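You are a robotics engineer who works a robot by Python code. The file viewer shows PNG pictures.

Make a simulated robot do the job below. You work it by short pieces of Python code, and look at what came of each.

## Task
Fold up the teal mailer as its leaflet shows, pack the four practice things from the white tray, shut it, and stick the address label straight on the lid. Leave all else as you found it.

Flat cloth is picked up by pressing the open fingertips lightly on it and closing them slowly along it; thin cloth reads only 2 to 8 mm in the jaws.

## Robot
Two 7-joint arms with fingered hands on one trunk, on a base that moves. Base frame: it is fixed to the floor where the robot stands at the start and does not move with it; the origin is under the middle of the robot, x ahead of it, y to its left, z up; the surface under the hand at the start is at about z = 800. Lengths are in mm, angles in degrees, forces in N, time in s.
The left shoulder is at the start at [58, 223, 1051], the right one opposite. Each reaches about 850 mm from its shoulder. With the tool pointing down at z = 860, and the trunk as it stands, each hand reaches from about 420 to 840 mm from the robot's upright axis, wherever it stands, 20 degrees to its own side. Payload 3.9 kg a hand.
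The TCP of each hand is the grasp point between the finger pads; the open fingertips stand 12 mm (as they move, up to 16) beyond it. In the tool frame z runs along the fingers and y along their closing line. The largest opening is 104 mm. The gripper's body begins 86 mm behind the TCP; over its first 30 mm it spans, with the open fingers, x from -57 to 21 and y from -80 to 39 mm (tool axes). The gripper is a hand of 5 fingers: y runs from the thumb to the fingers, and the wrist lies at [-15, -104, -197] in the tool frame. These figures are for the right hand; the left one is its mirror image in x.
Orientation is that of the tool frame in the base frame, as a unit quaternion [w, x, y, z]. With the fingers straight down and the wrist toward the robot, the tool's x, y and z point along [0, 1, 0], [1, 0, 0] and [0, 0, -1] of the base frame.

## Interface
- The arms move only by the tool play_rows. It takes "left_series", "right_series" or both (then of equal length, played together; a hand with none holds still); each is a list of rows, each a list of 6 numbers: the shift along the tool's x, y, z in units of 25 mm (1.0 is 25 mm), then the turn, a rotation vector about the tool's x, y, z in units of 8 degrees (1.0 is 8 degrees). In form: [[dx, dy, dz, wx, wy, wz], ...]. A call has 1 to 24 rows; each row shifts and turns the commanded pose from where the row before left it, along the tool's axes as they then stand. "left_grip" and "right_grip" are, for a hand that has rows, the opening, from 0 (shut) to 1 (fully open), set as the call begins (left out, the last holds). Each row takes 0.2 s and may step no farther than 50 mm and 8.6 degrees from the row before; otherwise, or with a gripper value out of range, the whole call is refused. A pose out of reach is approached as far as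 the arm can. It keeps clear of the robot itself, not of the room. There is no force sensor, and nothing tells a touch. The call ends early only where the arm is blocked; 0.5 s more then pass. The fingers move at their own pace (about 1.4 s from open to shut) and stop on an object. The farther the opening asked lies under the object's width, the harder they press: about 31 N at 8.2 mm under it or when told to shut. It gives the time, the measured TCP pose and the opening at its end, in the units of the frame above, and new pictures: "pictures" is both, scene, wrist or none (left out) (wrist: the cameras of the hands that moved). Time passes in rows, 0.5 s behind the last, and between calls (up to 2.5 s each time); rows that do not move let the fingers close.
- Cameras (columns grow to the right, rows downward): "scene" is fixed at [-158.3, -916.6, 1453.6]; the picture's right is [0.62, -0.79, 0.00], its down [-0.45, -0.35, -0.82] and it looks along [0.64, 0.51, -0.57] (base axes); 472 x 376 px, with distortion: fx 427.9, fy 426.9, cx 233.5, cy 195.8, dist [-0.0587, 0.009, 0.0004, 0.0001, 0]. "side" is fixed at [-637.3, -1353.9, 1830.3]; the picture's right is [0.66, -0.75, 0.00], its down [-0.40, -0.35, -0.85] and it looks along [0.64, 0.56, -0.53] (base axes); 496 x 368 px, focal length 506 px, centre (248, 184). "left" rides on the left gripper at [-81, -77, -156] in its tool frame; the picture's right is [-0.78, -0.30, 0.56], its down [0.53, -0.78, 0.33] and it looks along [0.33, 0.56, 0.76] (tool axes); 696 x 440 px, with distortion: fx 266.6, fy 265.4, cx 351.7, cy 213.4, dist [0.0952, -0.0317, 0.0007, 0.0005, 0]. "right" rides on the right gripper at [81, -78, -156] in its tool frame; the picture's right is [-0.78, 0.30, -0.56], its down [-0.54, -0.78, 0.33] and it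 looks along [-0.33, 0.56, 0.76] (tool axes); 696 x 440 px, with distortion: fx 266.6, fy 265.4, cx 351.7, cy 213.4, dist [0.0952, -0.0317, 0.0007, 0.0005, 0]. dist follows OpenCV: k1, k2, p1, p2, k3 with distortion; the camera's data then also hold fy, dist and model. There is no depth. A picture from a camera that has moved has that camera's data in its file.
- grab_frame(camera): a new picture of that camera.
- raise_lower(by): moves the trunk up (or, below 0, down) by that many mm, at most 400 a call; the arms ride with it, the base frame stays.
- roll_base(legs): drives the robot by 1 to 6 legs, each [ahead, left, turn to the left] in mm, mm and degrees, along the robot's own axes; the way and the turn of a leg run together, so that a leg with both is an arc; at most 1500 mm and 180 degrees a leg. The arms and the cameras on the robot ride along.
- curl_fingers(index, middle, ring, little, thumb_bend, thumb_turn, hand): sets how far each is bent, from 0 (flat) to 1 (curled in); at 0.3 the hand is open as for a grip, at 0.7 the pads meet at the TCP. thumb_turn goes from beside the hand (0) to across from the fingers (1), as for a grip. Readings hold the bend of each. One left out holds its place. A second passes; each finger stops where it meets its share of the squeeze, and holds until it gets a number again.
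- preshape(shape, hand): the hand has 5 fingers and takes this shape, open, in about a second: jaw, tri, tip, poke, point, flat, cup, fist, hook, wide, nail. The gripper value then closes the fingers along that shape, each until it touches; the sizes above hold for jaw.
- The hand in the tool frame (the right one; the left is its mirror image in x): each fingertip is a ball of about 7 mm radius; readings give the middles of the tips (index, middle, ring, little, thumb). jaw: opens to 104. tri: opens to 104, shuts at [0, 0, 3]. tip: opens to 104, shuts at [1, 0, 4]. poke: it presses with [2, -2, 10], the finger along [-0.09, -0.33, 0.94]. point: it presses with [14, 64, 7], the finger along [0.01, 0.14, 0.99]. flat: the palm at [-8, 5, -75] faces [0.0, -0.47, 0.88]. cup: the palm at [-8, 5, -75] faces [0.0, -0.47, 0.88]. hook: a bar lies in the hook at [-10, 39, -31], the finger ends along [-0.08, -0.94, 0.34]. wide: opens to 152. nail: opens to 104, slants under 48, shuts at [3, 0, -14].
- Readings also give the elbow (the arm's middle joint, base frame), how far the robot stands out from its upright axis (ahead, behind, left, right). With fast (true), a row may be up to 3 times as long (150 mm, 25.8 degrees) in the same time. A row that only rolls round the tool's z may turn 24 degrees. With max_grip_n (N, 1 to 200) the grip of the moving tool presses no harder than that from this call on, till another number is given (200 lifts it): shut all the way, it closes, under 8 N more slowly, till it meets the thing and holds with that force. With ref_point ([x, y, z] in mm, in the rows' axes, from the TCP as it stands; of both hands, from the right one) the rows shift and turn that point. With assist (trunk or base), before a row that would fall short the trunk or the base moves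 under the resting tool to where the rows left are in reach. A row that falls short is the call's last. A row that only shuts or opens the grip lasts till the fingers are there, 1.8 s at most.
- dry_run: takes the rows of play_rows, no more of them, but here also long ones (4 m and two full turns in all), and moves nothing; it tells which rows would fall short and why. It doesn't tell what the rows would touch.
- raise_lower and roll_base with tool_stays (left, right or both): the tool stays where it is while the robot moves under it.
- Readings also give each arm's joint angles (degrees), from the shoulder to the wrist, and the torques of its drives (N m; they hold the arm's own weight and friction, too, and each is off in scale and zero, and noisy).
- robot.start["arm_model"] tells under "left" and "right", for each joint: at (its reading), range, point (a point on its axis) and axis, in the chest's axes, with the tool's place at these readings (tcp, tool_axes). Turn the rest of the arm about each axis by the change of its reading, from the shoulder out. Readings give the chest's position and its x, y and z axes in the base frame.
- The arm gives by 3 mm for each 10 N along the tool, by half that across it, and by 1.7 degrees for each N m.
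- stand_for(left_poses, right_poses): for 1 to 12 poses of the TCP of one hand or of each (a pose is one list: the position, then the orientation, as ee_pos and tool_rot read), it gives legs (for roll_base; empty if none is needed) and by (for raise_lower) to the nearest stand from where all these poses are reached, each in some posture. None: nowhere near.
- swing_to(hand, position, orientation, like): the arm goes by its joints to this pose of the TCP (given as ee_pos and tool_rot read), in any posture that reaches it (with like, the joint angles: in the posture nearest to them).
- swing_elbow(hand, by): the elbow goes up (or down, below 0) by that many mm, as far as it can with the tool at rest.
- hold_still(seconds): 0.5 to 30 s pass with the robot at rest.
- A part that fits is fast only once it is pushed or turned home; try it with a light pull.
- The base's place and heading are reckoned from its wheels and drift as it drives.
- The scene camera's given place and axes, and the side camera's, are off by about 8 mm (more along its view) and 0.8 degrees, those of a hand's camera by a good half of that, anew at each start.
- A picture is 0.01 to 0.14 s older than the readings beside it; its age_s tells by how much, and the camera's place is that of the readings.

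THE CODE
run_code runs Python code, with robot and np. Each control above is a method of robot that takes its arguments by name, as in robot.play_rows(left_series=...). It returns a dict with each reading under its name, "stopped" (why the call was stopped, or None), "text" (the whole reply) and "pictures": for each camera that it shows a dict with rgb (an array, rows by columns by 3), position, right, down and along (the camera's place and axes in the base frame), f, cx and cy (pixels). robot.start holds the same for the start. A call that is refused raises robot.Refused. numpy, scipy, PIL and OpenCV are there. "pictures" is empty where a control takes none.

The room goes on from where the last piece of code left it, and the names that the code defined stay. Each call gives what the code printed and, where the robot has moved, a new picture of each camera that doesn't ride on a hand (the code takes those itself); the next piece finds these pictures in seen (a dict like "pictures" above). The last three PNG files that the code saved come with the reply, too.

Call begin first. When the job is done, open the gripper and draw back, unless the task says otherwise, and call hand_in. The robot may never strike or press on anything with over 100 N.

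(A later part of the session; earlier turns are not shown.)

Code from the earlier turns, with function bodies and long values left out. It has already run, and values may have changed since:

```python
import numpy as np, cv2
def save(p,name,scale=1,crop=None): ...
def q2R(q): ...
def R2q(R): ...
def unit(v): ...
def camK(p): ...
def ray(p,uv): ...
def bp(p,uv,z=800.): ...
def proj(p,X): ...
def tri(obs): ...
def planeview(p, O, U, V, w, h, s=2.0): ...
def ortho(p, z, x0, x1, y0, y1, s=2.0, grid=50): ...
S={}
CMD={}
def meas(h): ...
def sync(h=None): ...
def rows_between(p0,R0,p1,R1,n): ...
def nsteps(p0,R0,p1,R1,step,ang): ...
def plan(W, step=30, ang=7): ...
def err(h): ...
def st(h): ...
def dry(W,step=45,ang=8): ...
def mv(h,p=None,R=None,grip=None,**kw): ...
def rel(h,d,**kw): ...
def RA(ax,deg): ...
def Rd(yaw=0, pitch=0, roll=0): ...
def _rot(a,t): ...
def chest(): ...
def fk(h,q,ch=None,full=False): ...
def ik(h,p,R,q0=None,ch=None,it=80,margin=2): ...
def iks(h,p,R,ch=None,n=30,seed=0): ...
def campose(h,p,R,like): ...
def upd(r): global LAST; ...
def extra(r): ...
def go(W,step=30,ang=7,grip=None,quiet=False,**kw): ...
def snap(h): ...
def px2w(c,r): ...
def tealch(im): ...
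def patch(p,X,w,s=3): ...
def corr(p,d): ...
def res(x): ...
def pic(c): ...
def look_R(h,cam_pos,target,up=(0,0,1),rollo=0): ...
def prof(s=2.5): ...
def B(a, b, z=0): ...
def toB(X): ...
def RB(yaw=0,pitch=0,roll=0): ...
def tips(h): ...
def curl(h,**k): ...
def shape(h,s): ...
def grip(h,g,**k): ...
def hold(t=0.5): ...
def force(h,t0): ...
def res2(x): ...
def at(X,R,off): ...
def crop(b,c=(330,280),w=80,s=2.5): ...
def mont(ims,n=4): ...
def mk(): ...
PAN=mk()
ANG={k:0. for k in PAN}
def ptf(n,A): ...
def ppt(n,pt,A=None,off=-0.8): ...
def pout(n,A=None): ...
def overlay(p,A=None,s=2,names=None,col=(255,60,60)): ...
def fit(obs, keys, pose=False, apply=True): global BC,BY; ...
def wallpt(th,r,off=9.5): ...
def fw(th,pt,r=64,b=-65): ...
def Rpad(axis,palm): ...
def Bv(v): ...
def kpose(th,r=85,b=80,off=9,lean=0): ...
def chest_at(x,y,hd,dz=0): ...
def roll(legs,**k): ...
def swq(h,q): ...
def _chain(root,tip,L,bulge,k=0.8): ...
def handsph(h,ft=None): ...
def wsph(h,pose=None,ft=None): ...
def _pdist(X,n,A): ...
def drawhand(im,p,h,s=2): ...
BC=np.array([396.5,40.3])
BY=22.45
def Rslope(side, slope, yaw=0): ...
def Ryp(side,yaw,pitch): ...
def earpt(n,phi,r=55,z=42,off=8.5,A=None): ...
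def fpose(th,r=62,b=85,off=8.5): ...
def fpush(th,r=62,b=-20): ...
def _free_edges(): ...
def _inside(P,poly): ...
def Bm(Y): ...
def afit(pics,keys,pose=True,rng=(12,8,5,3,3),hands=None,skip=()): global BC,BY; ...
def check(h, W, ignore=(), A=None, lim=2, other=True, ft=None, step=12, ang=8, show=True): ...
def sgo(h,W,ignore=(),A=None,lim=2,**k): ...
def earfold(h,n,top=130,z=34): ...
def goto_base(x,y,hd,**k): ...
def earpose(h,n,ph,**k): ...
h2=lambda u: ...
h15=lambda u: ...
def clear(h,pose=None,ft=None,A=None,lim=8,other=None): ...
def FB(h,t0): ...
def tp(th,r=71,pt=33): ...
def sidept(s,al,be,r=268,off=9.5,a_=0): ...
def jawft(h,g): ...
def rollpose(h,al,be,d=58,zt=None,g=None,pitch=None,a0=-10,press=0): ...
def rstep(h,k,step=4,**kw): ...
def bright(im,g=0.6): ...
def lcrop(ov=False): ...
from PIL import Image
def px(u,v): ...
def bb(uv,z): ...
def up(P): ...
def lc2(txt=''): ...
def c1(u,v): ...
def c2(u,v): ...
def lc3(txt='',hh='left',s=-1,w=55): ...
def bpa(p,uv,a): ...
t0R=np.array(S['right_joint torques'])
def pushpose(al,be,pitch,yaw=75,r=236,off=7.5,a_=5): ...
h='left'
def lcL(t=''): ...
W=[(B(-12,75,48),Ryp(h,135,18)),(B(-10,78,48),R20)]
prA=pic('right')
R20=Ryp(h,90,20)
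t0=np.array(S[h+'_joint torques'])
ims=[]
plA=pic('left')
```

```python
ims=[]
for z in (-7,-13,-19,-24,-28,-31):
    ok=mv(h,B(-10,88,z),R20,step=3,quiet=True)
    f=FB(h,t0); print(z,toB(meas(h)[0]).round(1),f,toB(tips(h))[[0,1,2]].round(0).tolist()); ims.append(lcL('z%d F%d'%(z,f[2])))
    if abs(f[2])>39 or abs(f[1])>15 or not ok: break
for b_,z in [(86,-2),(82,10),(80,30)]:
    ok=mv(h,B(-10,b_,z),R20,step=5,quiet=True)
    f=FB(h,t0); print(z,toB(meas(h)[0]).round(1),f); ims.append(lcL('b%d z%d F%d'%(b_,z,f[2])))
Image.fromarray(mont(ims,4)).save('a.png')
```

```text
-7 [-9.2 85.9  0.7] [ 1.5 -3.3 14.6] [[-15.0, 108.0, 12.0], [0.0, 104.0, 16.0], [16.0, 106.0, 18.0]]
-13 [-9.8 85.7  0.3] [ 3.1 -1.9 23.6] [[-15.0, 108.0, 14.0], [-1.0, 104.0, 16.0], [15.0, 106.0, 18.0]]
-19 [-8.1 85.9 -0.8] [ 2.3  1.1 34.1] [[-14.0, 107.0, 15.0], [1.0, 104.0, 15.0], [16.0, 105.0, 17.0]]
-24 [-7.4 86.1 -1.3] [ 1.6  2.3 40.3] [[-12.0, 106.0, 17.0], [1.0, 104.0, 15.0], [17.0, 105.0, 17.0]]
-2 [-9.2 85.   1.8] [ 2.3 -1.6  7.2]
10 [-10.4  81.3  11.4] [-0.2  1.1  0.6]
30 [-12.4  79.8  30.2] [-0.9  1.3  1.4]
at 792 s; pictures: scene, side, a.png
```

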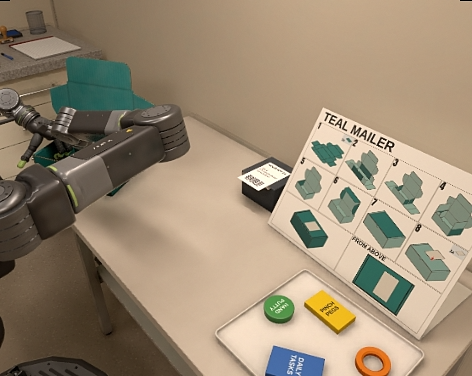

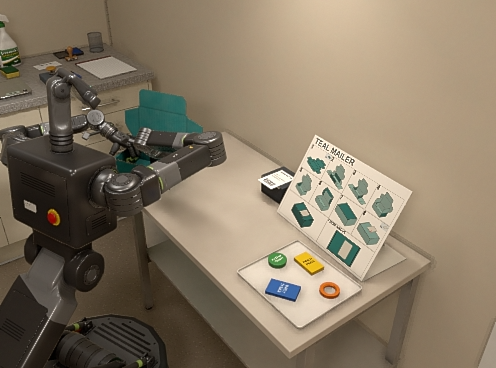

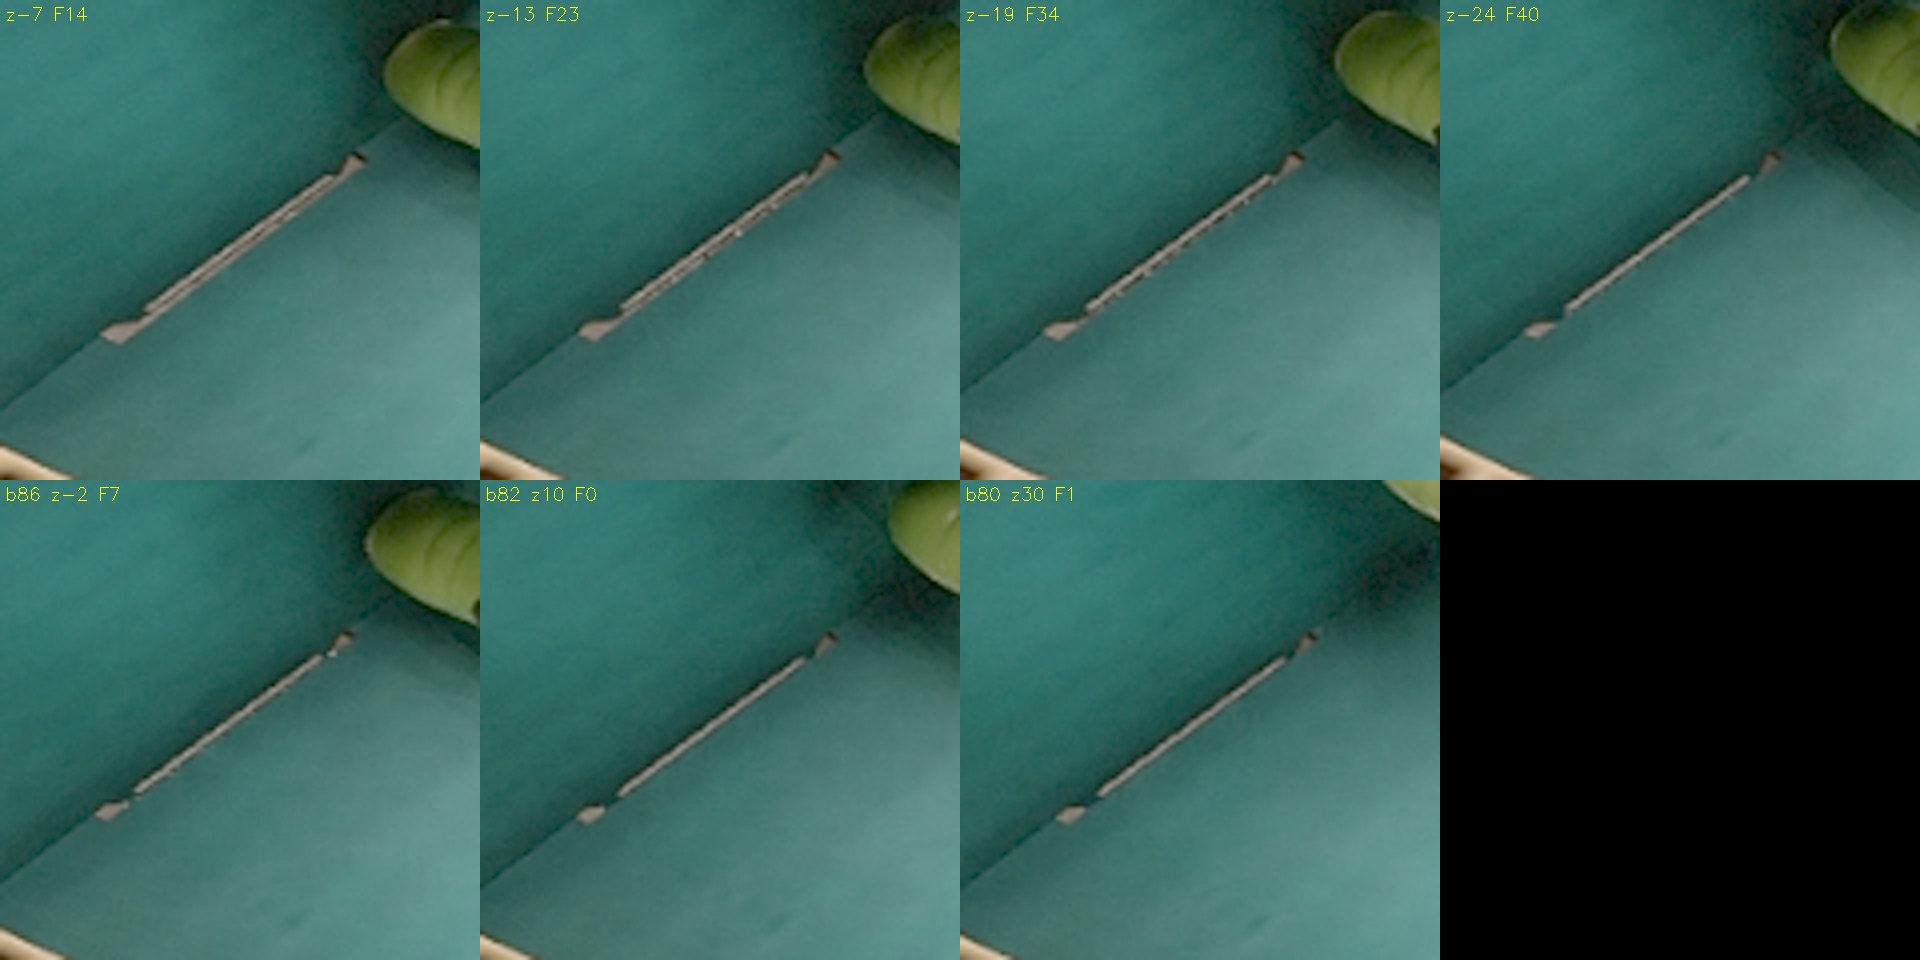

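```python
ANG.update(SL=90,PL=92,IL=88,SR=90,PR=92,IR=88,F=88,K=87,lid=-6)
IG=('IL:','SL:','PL:','eFL','eKL','IR:','SR:','PR:','eFR','eKR','base:','table:')
sgo('left',[(B(-12,80,70),R20),(B(-15,110,125),Ryp('left',90,5))],step=20,ignore=IG)
shape('left','jaw'); grip('left',0.4,max_grip_n=31)
sgo('right',[(B(-3,-40,40),RB(0,0)),(B(-10,-50,125),RB(10,0)),(B(-15,-116,125),Ryp('right',90,5))],step=20,ignore=('base:','table:'))
grip('right',0.4)
plA=pic('left'); prA=pic('right')
afit([plA,prA],['F','K','lid'],skip=('IR','PR','eFR','eKR','IL','PL','eFL','eKL'))
Image.fromarray(overlay(plA)).save('a.png'); Image.fromarray(overlay(prA)).save('b.png')
```

```text
left: p=[351.9 153.7 927.8] err=[-0.7 -1.8  1.3] rot_err=[-0.2  0.1  0.1] gap=83.9 q=[84, 58, -59, 103, 112, -76, -39] elb=[75, 407, 1021]
right: p=[420.7 -61.4 926.9] err=[-1.2 -1.8  0.4] rot_err=[0.3 0.1 0.3] gap=57.9 q=[96, 32, -76, 87, 116, -72, -45] elb=[330, -435, 1049]
{'F': 88.1, 'K': 84.1, 'lid': -1.6} [397.7  56.2] 16.98 med 0.51 n 212
at 802 s; pictures: scene, side, a.png, b.png
```

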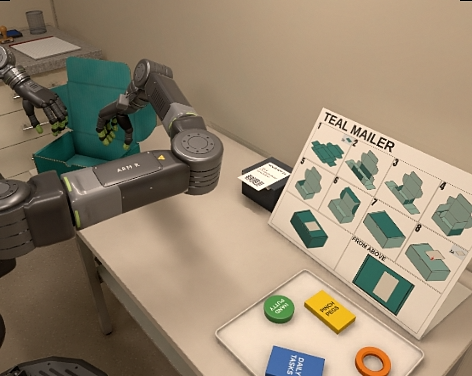

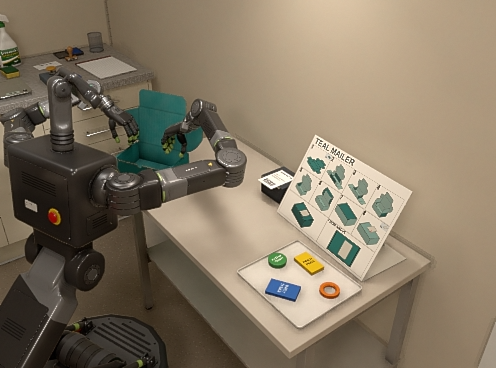

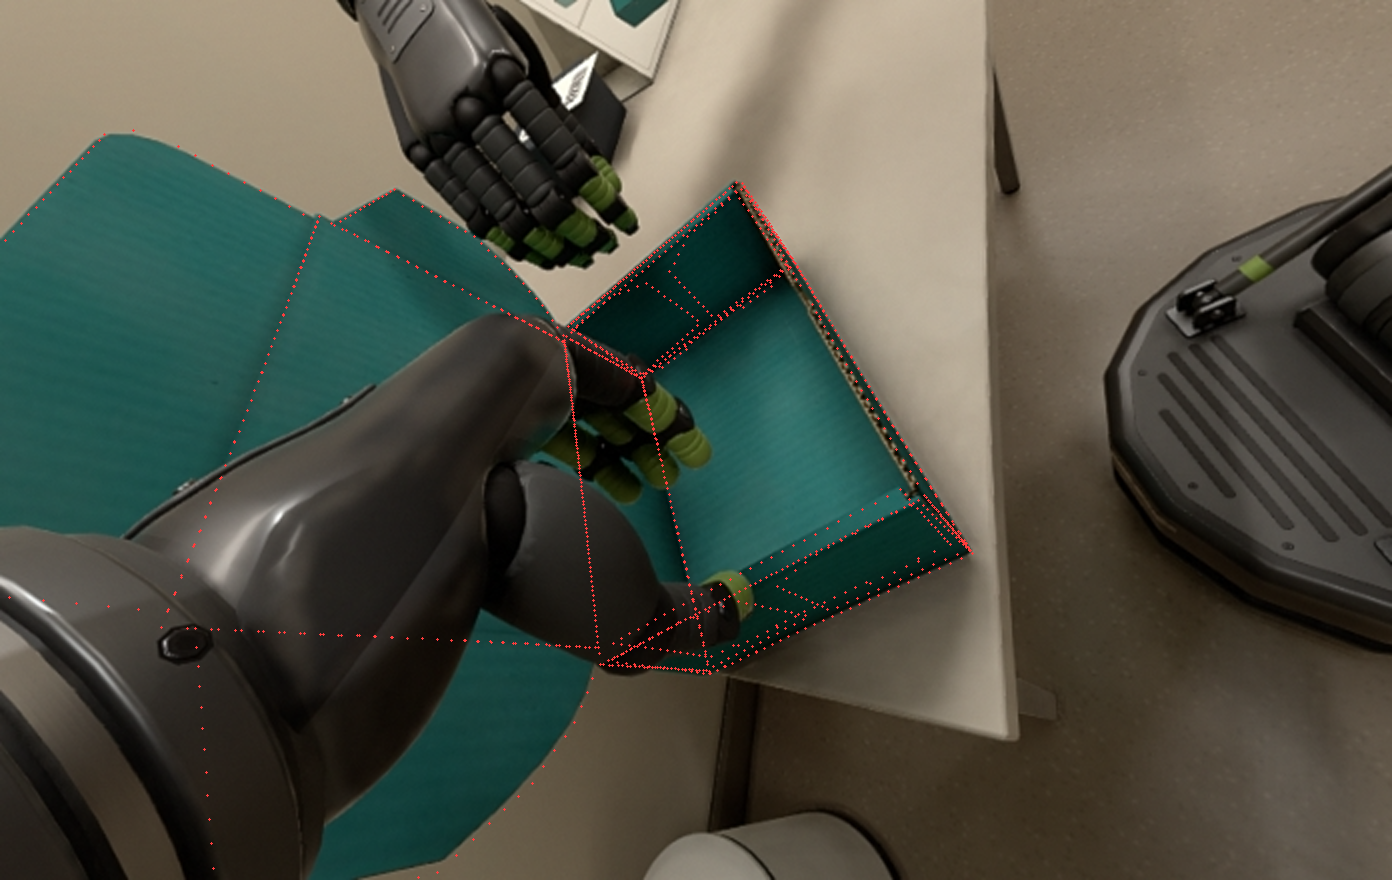

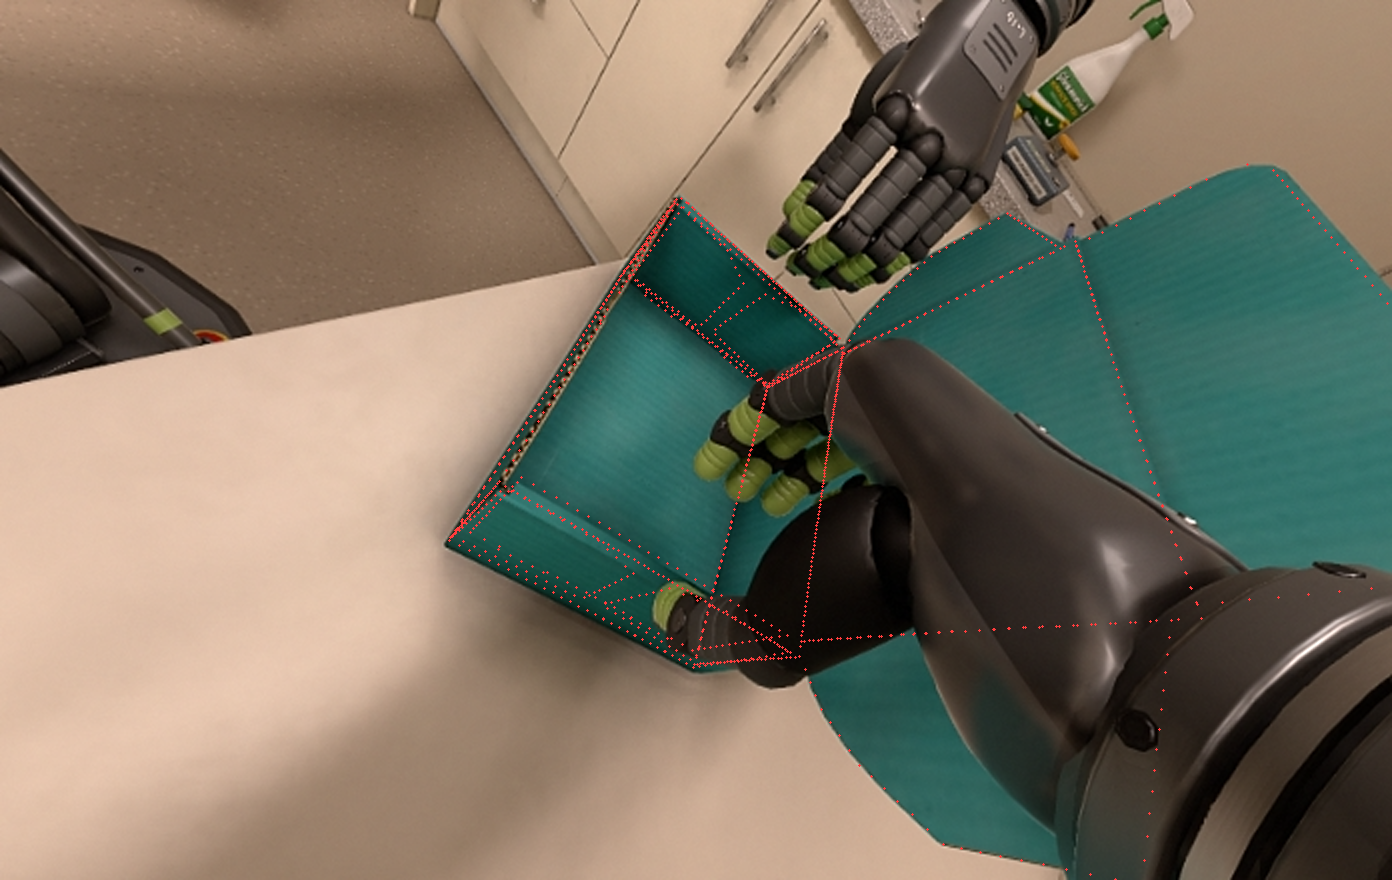

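```python
def poseset(c,y):
    global BC,BY
    BC=np.array(c,float); BY=float(y)
def both_at(z,a=-15): return {hh:(B(a,s*116.3,z),Ryp(hh,90,0)) for hh,s in (('left',1),('right',-1))}
c0,y0=BC.copy(),BY; c1_,y1=np.array([405.,-90.]),-8.
WW={'left':[],'right':[]}
for t in np.linspace(0,1,9):
    poseset(c0+(c1_-c0)*t,y0+(y1-y0)*t); d=both_at(47)
    for hh in WW: WW[hh].append(d[hh])
poseset(c0,y0)
print(dry(WW))
d=both_at(48)
assert go({hh:[d[hh]] for hh in d},step=15)
hold(0.5); tL=np.array(S['left_joint torques']); tR=np.array(S['right_joint torques'])
upd(robot.play_rows(left_series=[[0]*6],right_series=[[0]*6],left_grip=0.0,right_grip=0.0,max_grip_n=12)); hold(1.0)
print(S['left_finger_gap'],S['right_finger_gap'],FB('left',tL),FB('right',tR))
```

```text
every row is in reach
left fingertips at the last pose, as now bent (base frame): [[395.0, -1.0, 844.0], [412.0, -4.0, 844.0], [428.0, -7.0, 847.0], [443.0, -10.0, 860.0], [409.0, 54.0, 845.0]]
right fingertips at the last pose, as now bent (base frame): [[372.0, -176.0, 845.0], [388.0, -178.0, 845.0], [404.0, -180.0, 848.0], [420.0, -181.0, 861.0], [370.0, -233.0, 846.0]]
left: p=[350.8 162.  848.1] err=[ 1.4 -1.  -1.4] rot_err=[-0.1  0.1  0.2] gap=42.0 q=[78, 59, -62, 104, 106, -73, -42] elb=[68, 407, 992]
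right: p=[417.1 -62.1 850.3] err=[-0.2 -2.6  0.8] rot_err=[ 0.  -0.1  0. ] gap=42.5 q=[93, 31, -81, 91, 108, -67, -42] elb=[331, -431, 1020]
3.8 5.6 [-0.7 -1.5  1.3] [ 0.2  2.6 -0.3]
at 809 s; pictures: scene, side
```

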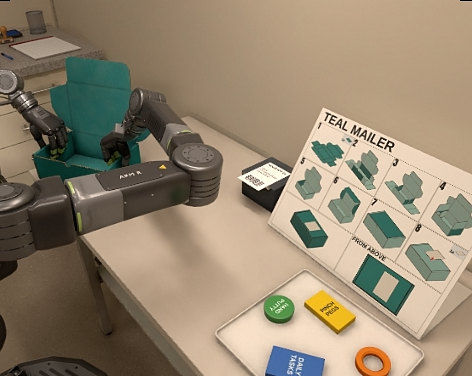

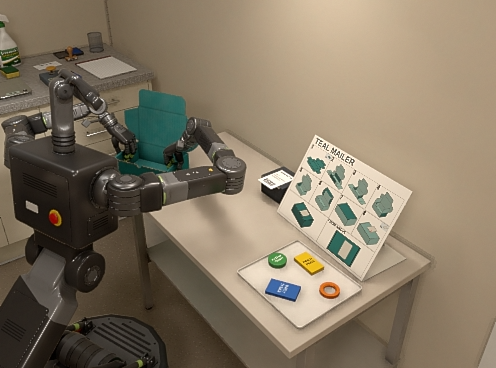

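```python
assert go({hh:WW[hh][1:] for hh in WW},step=12,ang=3)
poseset(c1_,y1); print(S['left_finger_gap'],S['right_finger_gap'])
plA=pic('left'); prA=pic('right')
Image.fromarray(overlay(plA)).save('a.png'); Image.fromarray(overlay(prA)).save('b.png')
print(PAN['T'],PAN['lid'],PAN['DL'])
```

```text
left: p=[406.3  23.7 849.5] err=[-0.  -3.6  1. ] rot_err=[-0.1  0.4 -0.3] gap=3.3 q=[84, 30, -68, 85, 106, -82, -56] elb=[198, 306, 983]
right: p=[ 375.1 -206.   849.7] err=[ 1.1 -2.9  1.2] rot_err=[ 0.3 -0.4  0.3] gap=5.5 q=[92, 63, -81, 119, 99, -57, -20] elb=[232, -578, 1030]
3.3 5.5
('lid', (303, 0), (1, 0), [(303, -106), (356, -106), (369, -101), (374, -88), (374, 88), (369, 101), (356, 106), (303, 106)]) ('K', (154, 0), (1, 0), [(154, -110.5), (303, -110.5), (303, 110.5), (154, 110.5)]) ('lid', (0, 110.5), (0, 1), [(156, 110.5), (159, 124), (170, 141), (190, 160), (222, 179), (273.6, 179), (296, 110.5)])
at 812 s; pictures: scene, side, a.png, b.png
```

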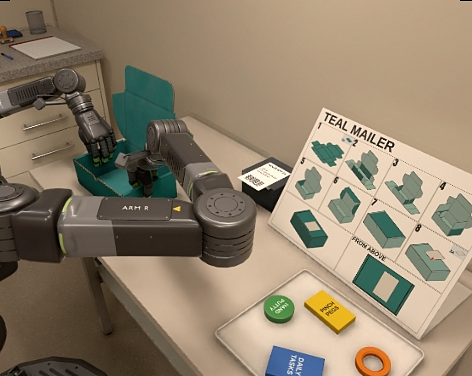

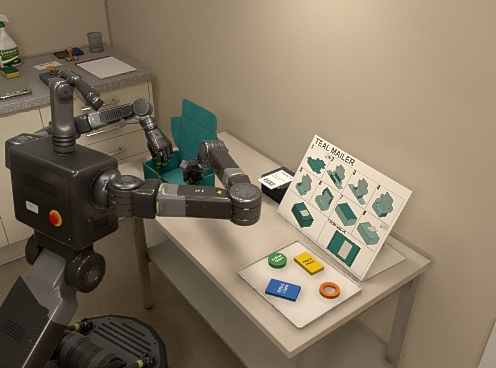

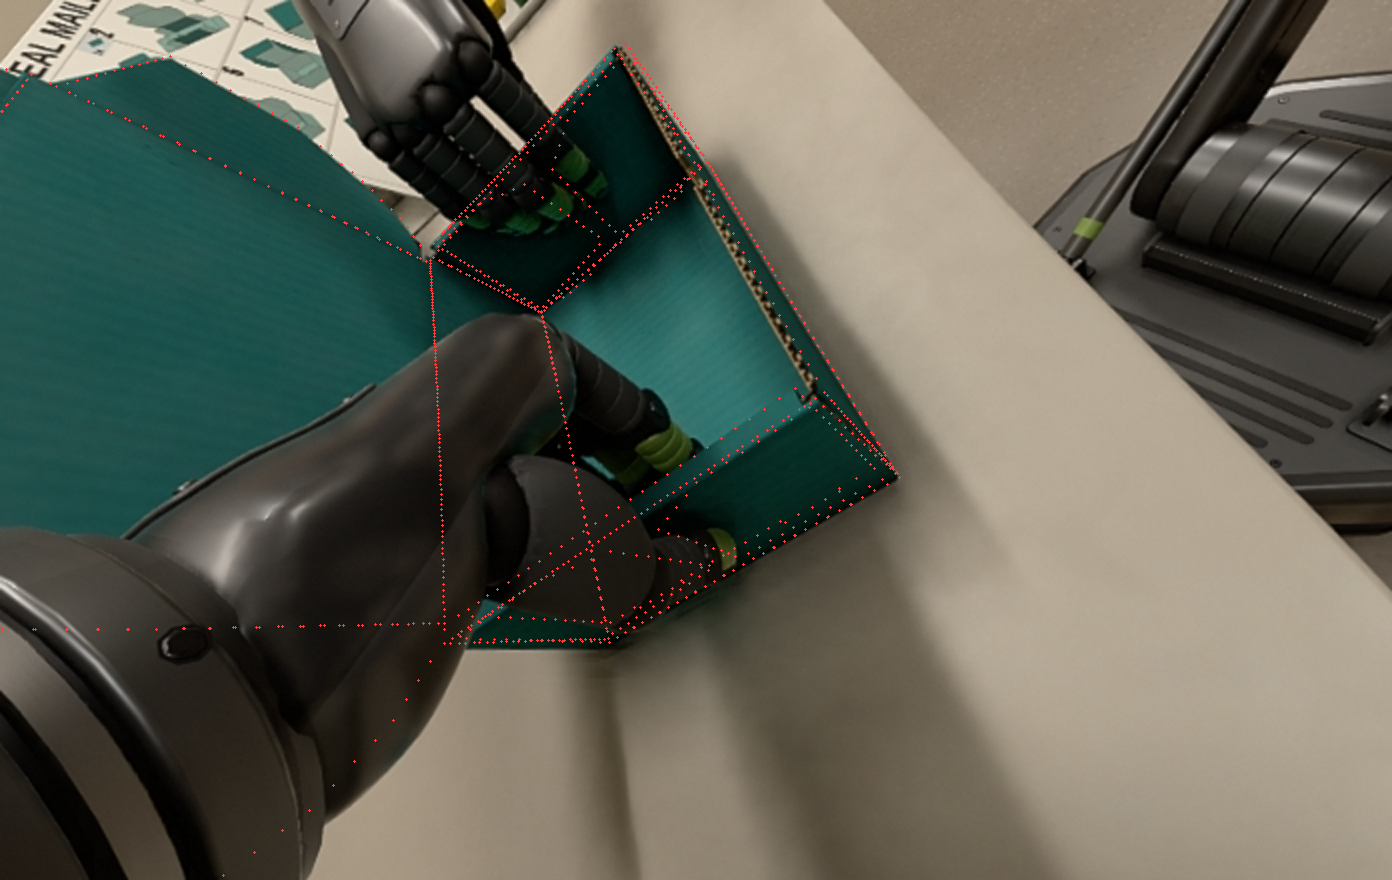

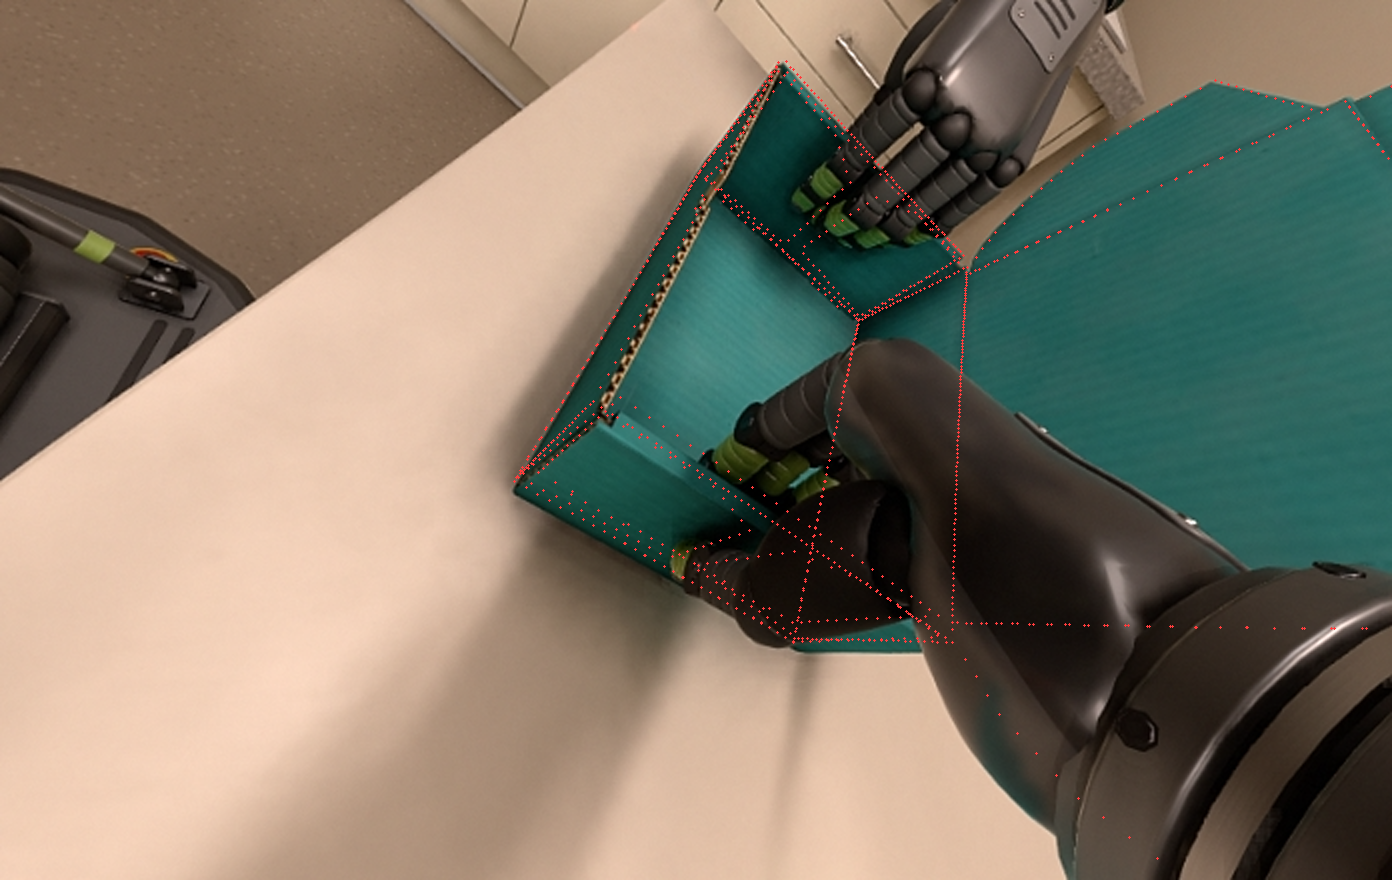

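```python
upd(robot.play_rows(left_series=[[0]*6],right_series=[[0]*6],left_grip=0.35,right_grip=0.35,max_grip_n=31)); hold(0.5)
sgo('right',[(B(-15,-116,130),Ryp('right',90,0)),(B(-20,-90,200),RB(40,0)),(B(0,-45,300),RB(0,0))],step=25,ignore=IG)
mv('left',B(-45,116.3,46),Ryp('left',90,0),step=10,quiet=True)
grip('left',0.0,max_grip_n=31); hold(0.5); print(S['left_finger_gap'])
plA=pic('left'); prA=pic('right')
afit([plA,prA],['F','K','lid','T'],skip=('IR','PR','eFR','eKR','IL','PL','eFL','eKL'))
Image.fromarray(overlay(plA)).save('a.png'); Image.fromarray(overlay(prA)).save('b.png')
def tuckpose(phi,beta,pitch,K=90,d=56,b=-40,rad=0):
    A={**ANG,'K':K,'lid':phi+90-K,'T':beta}
    P=ppt('T',(303+d,b),A,-0.8); H=ppt('lid',(154,b),A,0); v=(P-H)/np.linalg.norm(P-H); P=P-rad*v
    R=RB(0,pitch); return at(B(*P),R,np.array([0,0,3.5])),{'K':K,'lid':phi+90-K,'T':beta}
TS=[(-7,2,0,84),(8,4,12,88),(22,7,30,90),(25,20,42,90),(23,35,52,90),(20,50,60,90),(15,70,68,90),(11,88,76,90),(9,100,82,90)]
Wt=[tuckpose(*k) for k in TS]
print(dry({'right':[(Wt[0][0][0]+[0,0,50],Wt[0][0][1])]+[w for w,_ in Wt]}))
for k,(w,A_) in zip(TS,Wt): print(k,toB(w[0]).round(),clear('right',w,jawft('right',0.02),{**ANG,**A_},lim=8,other=wsph('left')),'| L',clear('left',None,None,{**ANG,**A_},lim=12).replace('eFL','').replace('IL',''))
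```

```text
right: p=[ 398.6 -136.6 1101.3] err=[-0.1 -2.  -0.2] rot_err=[-0.1 -0.2 -0.3] gap=35.7 q=[138, 30, -88, 105, 90, -103, 90] elb=[272, -430, 1233]
4.7
{'F': 87.4, 'K': 86.2, 'lid': -3.8, 'T': 0.4} [428.3 -86.9] 2.73 med 0.27 n 200
right hand would fall short: row 18, 19 (row 18: joint 3, 6 at its end (1 is at the shoulder); short by 10.0 mm and 5.0 degrees; another posture of the arm reaches the last pose; with assist the robot looks for a place from which the rows are in reach)
right fingertips at the last pose, as now bent (base frame): [[434.0, -122.0, 1033.0], [435.0, -139.0, 1033.0], [433.0, -157.0, 1034.0], [421.0, -171.0, 1038.0], [426.0, -129.0, 982.0]]
(-7, 2, 0, 84) [107. -40. 284.] T:thumb3:-1 T:index3:-0 T:middle3:-0 | L :index3:-0 :middle3:0 :thumb3:1 eKL:little3:12 SL:thumb3:-1 SL:index3:1 SL:middle3:2 PL:little2:2 PL:little3:2 PL:index1:3 :index3:-5 :middle3:-5 :ring3:-4
(8, 4, 12, 88) [ 46. -40. 283.] T:thumb3:-1 T:index3:-0 T:middle3:-0 | L :index3:-0 :middle3:0 :thumb3:1 eKL:little3:9 SL:thumb3:-1 SL:index3:1 SL:middle3:2 PL:little2:2 PL:little3:2 PL:index1:3 :index3:-5 :middle3:-5 :ring3:-4
(22, 7, 30, 90) [ -8. -40. 267.] T:thumb3:-1 T:index3:-0 T:middle3:-0 | L :index3:-0 :middle3:0 :thumb3:1 eKL:little3:7 SL:thumb3:-1 SL:index3:1 SL:middle3:2 PL:little2:2 PL:little3:2 PL:index1:3 :index3:-5 :middle3:-5 :ring3:-4 DL:flange:7
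(25, 20, 42, 90) [-29. -40. 254.] T:thumb3:-1 T:index3:-1 T:middle3:-0 | L :index3:-0 :middle3:0 :thumb3:1 eKL:little3:7 SL:thumb3:-1 SL:index3:1 SL:middle3:2 PL:little2:2 PL:little3:2 PL:index1:3 :index3:-5 :middle3:-5 :ring3:-4 DL:flange:2
(23, 35, 52, 90) [-32. -40. 246.] T:thumb3:-1 T:index3:-1 T:middle3:-1 | L :index3:-0 :middle3:0 :thumb3:1 eKL:little3:7 SL:thumb3:-1 SL:index3:1 SL:middle3:2 PL:little2:2 PL:little3:2 PL:index1:3 :index3:-5 :middle3:-5 :ring3:-4 DL:flange:5
(20, 50, 60, 90) [-30. -40. 238.] T:thumb3:-1 T:index3:-1 T:middle3:-1 | L :index3:-0 :middle3:0 :thumb3:1 eKL:little3:7 SL:thumb3:-1 SL:index3:1 SL:middle3:2 PL:little2:2 PL:little3:2 PL:index1:3 :index3:-5 :middle3:-5 :ring3:-4 DL:flange:12
(15, 70, 68, 90) [-21. -40. 227.] T:thumb3:-1 T:index3:-1 T:middle3:-1 | L :index3:-0 :middle3:0 :thumb3:1 eKL:little3:7 SL:thumb3:-1 SL:index3:1 SL:middle3:2 PL:little2:2 PL:little3:2 PL:index1:3 :index3:-5 :middle3:-5 :ring3:-4
(11, 88, 76, 90) [-11. -40. 215.] T:thumb3:-1 T:index3:-1 T:middle3:-1 | L :index3:-0 :middle3:0 :thumb3:1 eKL:little3:7 SL:thumb3:-1 SL:index3:1 SL:middle3:2 PL:little2:2 PL:little3:2 PL:index1:3 :index3:-5 :middle3:-5 :ring3:-4
(9, 100, 82, 90) [ -3. -40. 206.] T:thumb3:-2 T:index3:-2 T:middle3:-2 | L :index3:-0 :middle3:0 :thumb3:1 eKL:little3:7 SL:thumb3:-1 SL:index3:1 SL:middle3:2 PL:little2:2 PL:little3:2 PL:index1:3 :index3:-5 :middle3:-5 :ring3:-4
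at 827 s; pictures: scene, side, a.png, b.png
```

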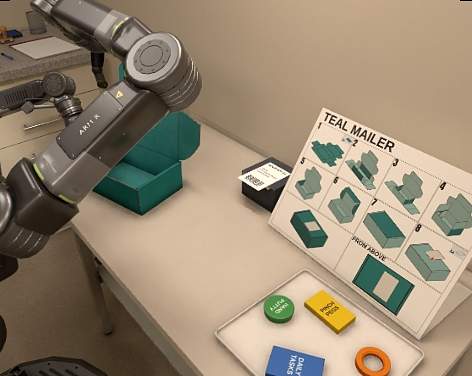

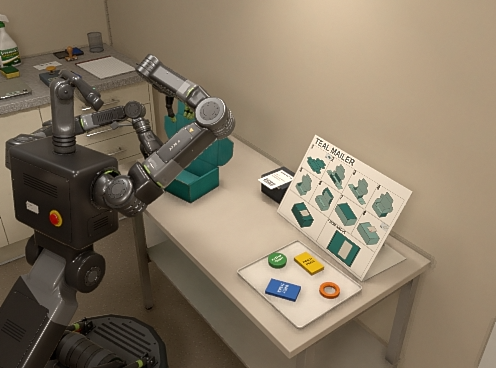

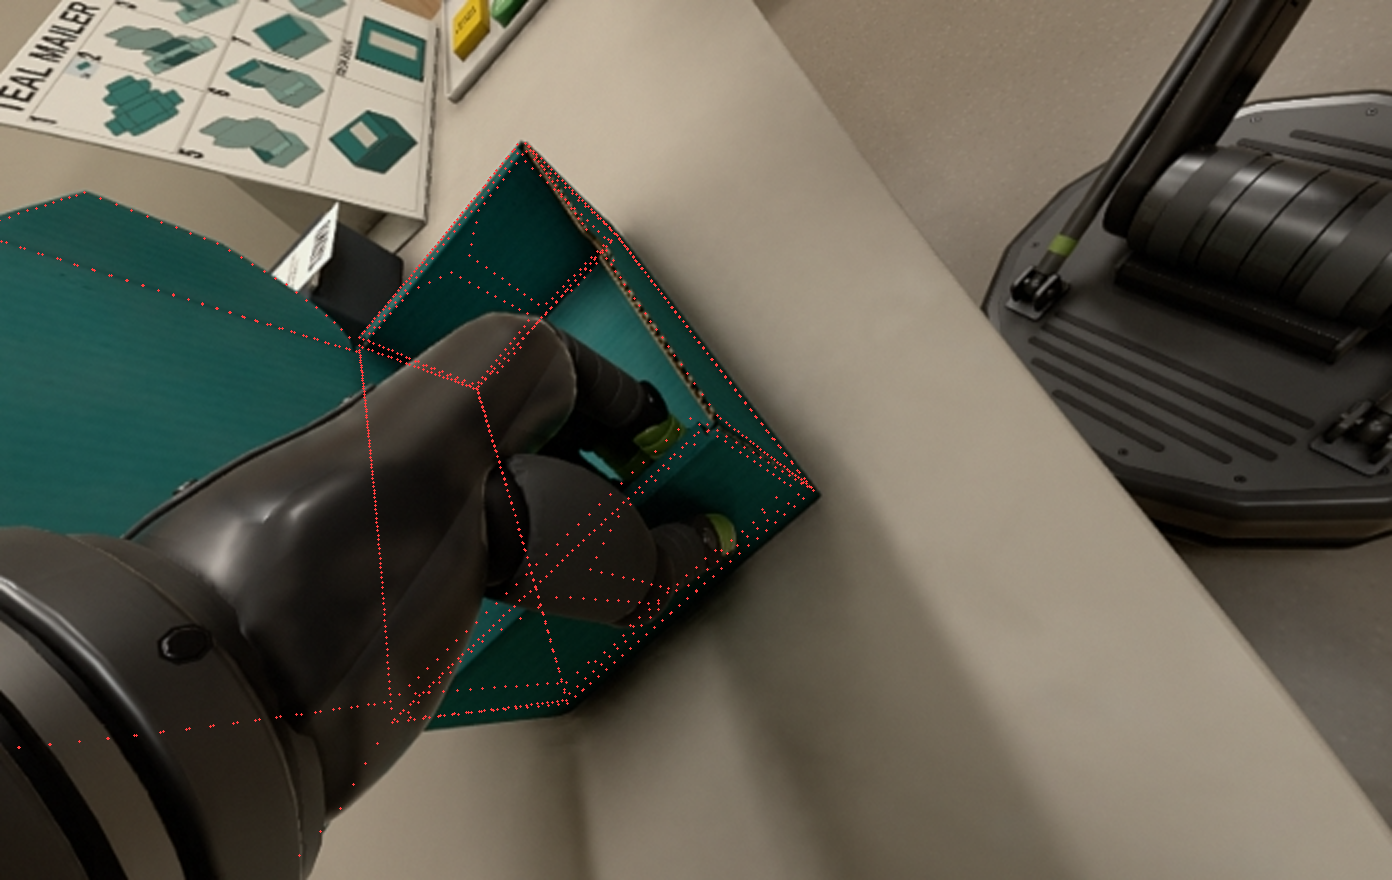

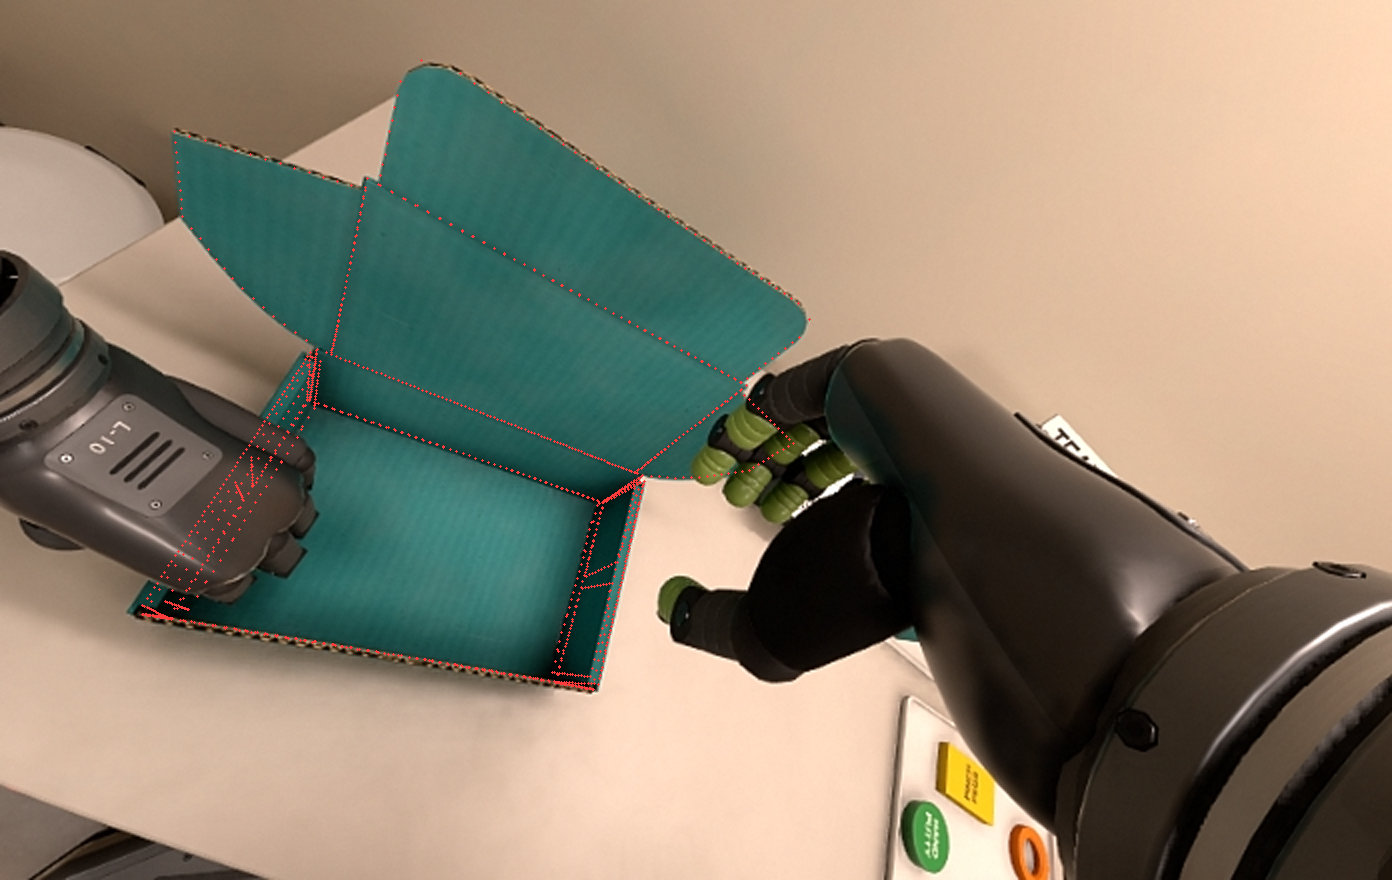

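```python
def roll_to(x1,y1,h1,stay=None):
    x,y,hd=S['robot x, y, heading']; d=RA([0,0,1],-hd)@np.array([x1-x,y1-y,0]); th=np.radians(h1-hd)
    # arc compensation: chord of an arc leg is turned by th/2
    d=RA([0,0,1],-np.degrees(th)/2)@d/(np.sinc(th/2/np.pi))
    roll([[float(d[0]),float(d[1]),float(h1-hd)]],**({'tool_stays':stay} if stay else {})); sync()
roll_to(-170,-80,4,'both'); st('left'); st('right')
TS=[(-7.5,0.5,5,86),(8,4,22,88),(20,8,42,90),(22,20,54,90),(21,35,62,90),(18,50,69,90),(14,70,78,90),(10,88,86,90),(8,100,90,90)]
Wt=[tuckpose(*k) for k in TS]
print(dry({'right':[(Wt[0][0][0]+[0,0,50],Wt[0][0][1])]+[w for w,_ in Wt]}))
```

```text
roll None {} [-174.8, -81.1, 3.8]
left: p=[376.7  30.8 847.8] err=[0. 0. 0.] rot_err=[0. 0. 0.] gap=4.3 q=[86, 27, -67, 72, 106, -83, -59] elb=[156, 297, 990]
right: p=[ 399.2 -134.  1102.7] err=[0. 0. 0.] rot_err=[0. 0. 0.] gap=35.7 q=[132, 24, -90, 85, 83, -94, 70] elb=[166, -401, 1216]
every row is in reach
right fingertips at the last pose, as now bent (base frame): [[432.0, -122.0, 1033.0], [433.0, -139.0, 1033.0], [430.0, -156.0, 1034.0], [418.0, -171.0, 1036.0], [431.0, -128.0, 982.0]]
at 830 s; pictures: scene, side
```

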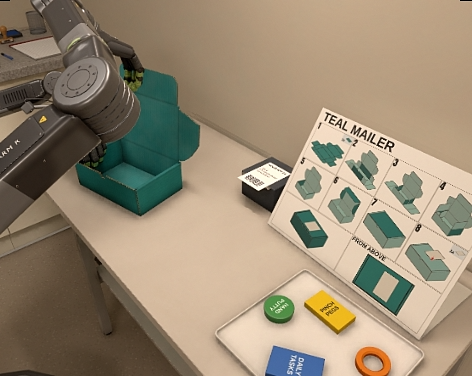

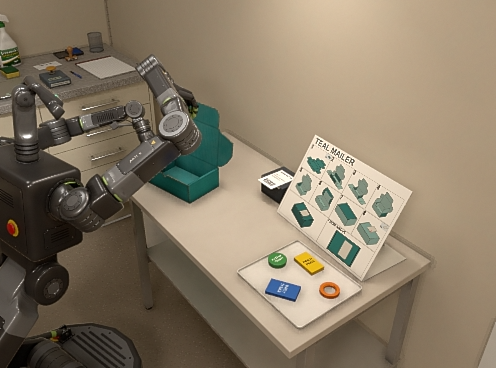

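```python
h='right'
w=Wt[0][0]
sgo(h,[(B(30,-40,345),RB(0,5)),(w[0]+[0,0,50],w[1])],step=25)
plA=pic('left'); prA=pic('right')
afit([plA,prA],['F','K','lid','T'],skip=('IR','PR','eFR','eKR','IL','PL','eFL','eKL'))
Image.fromarray(overlay(prA)).save('b.png')
TS[0]=(ANG['K']+ANG['lid']-90,ANG['T'],5,ANG['K']); Wt=[tuckpose(*k) for k in TS]
for k,(w,A_) in zip(TS,Wt): print(np.round(k),toB(w[0]).round(),clear('right',w,jawft('right',0.02),{**ANG,**A_},lim=20,other=wsph('left')))
```

```text
right: p=[ 538.3 -122.2 1134.6] err=[ 0.5 -0.4 -0.4] rot_err=[-0.   0.2  0.1] gap=35.7 q=[126, 9, -88, 43, 79, -79, 36] elb=[193, -313, 1204]
{'F': 88.3, 'K': 84.7, 'lid': -2.0, 'T': 1.3} [423.8 -85.3] 1.03 med 0.47 n 196
[-7.  1.  5. 85.] [108. -40. 284.] T:little3:-1 T:thumb3:-1 T:ring3:-1
[ 8  4 22 88] [ 45. -40. 282.] T:little3:-1 T:thumb3:-1 T:index3:-1
[20  8 42 90] [ -3. -40. 269.] T:little3:-2 T:ring3:-1 T:thumb3:-1
[22 20 54 90] [-20. -40. 259.] T:little3:-1 T:ring3:-1 T:thumb3:-1
[21 35 62 90] [-27. -40. 249.] T:thumb3:-1 T:index3:-0 T:middle3:-0
[18 50 69 90] [-25. -40. 241.] T:thumb3:-1 T:index3:-0 T:middle3:-0
[14 70 78 90] [-19. -40. 228.] T:thumb3:-1 T:index3:-1 T:middle3:-1
[10 88 86 90] [ -9. -40. 216.] T:thumb3:-1 T:index3:-1 T:middle3:-1
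[  8 100  90  90] [ -1. -40. 207.] T:thumb3:-1 T:index3:-1 T:middle3:-1
at 833 s; pictures: scene, side, b.png
```

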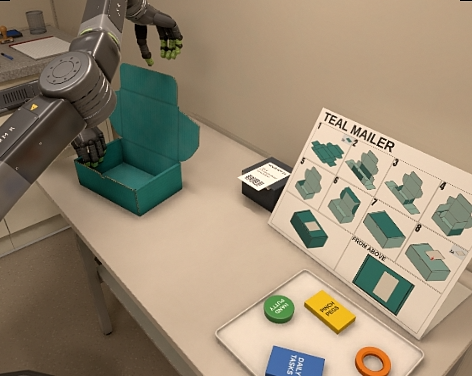

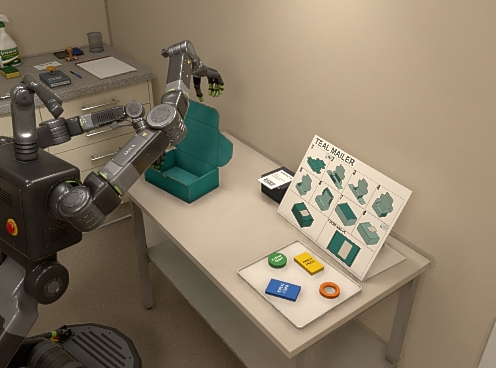

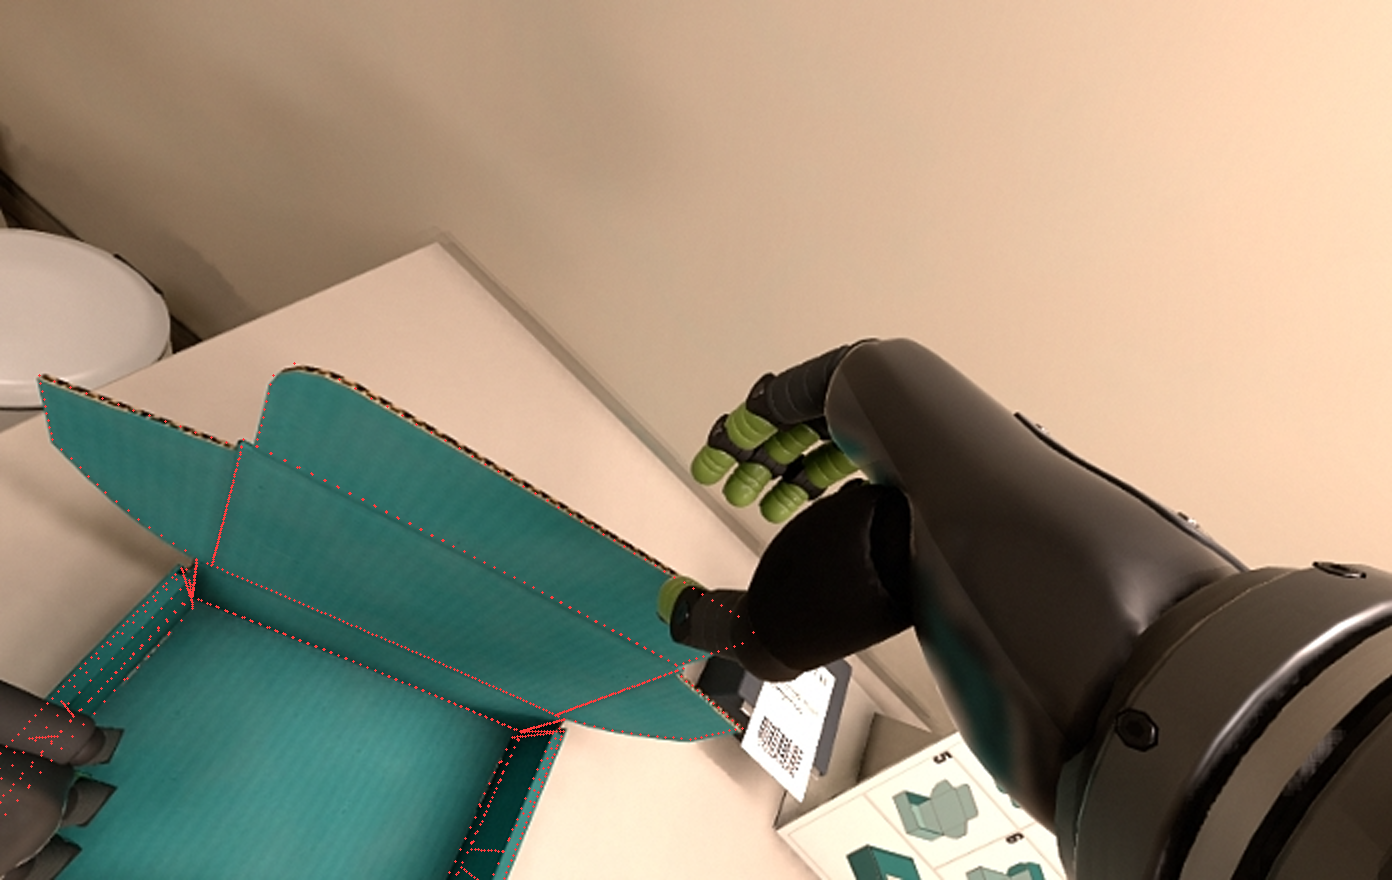

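```python
shape(h,'tri'); grip(h,0.35); print(np.array(S['right_fingertips']).round())
w=Wt[0][0]
assert go({h:[(w[0]+Bv(0,0,25) if False else w[0]+np.array([-2,0,25]),w[1]),w]},step=12)
grip(h,0.0,max_grip_n=15); hold(1.0); print(S['right_finger_gap'],np.array(S['right_fingertips']).round().tolist())
t0=np.array(S['right_joint torques']); tL=np.array(S['left_joint torques'])
RAD=[0,1,2,4,5,5,4,3,3]
Wt=[tuckpose(*k,rad=r) for k,r in zip(TS,RAD)]
for i in (1,2,3):
    assert go({h:[Wt[i][0]]},step=8,ang=4,quiet=True); ANG.update(Wt[i][1]); print(TS[i],S['right_finger_gap'],FB(h,t0),FB('left',tL),(meas(h)[0]-CMD[h][0]).round(1))
plA=pic('left'); prA=pic('right')
Image.fromarray(overlay(plA)).save('a.png'); Image.fromarray(overlay(prA)).save('b.png')
```

```text
[[  8.  23.   3.]
 [ -9.  23.   3.]
 [-25.  -7. -56.]
 [-35.  -8. -62.]
 [  1. -22.   2.]]
right: p=[ 531.9 -125.2 1083.8] err=[-0.4 -1.9 -1.3] rot_err=[-0.2  0.5  0. ] gap=37.1 q=[122, 14, -89, 56, 75, -78, 45] elb=[200, -344, 1182]
0.7 [[8.0, 5.0, 4.0], [-10.0, 4.0, 3.0], [-24.0, -6.0, -64.0], [-37.0, -6.0, -70.0], [0.0, -8.0, 2.0]]
(8, 4, 22, 88) 0.0 [-1.4  1.5  3.2] [-1.1 -1.2 -0.7] [-1.3 -0.5  0.7]
(20, 8, 42, 90) 0.0 [-2.6  2.8  5.1] [-0.6 -2.   1.2] [-4.  -0.3  1.2]
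(22, 20, 54, 90) 0.7 [-2.5  5.6  9. ] [ 0.1 -2.8  0.5] [-3.9  0.9  4.6]
at 846 s; pictures: scene, side, a.png, b.png
```

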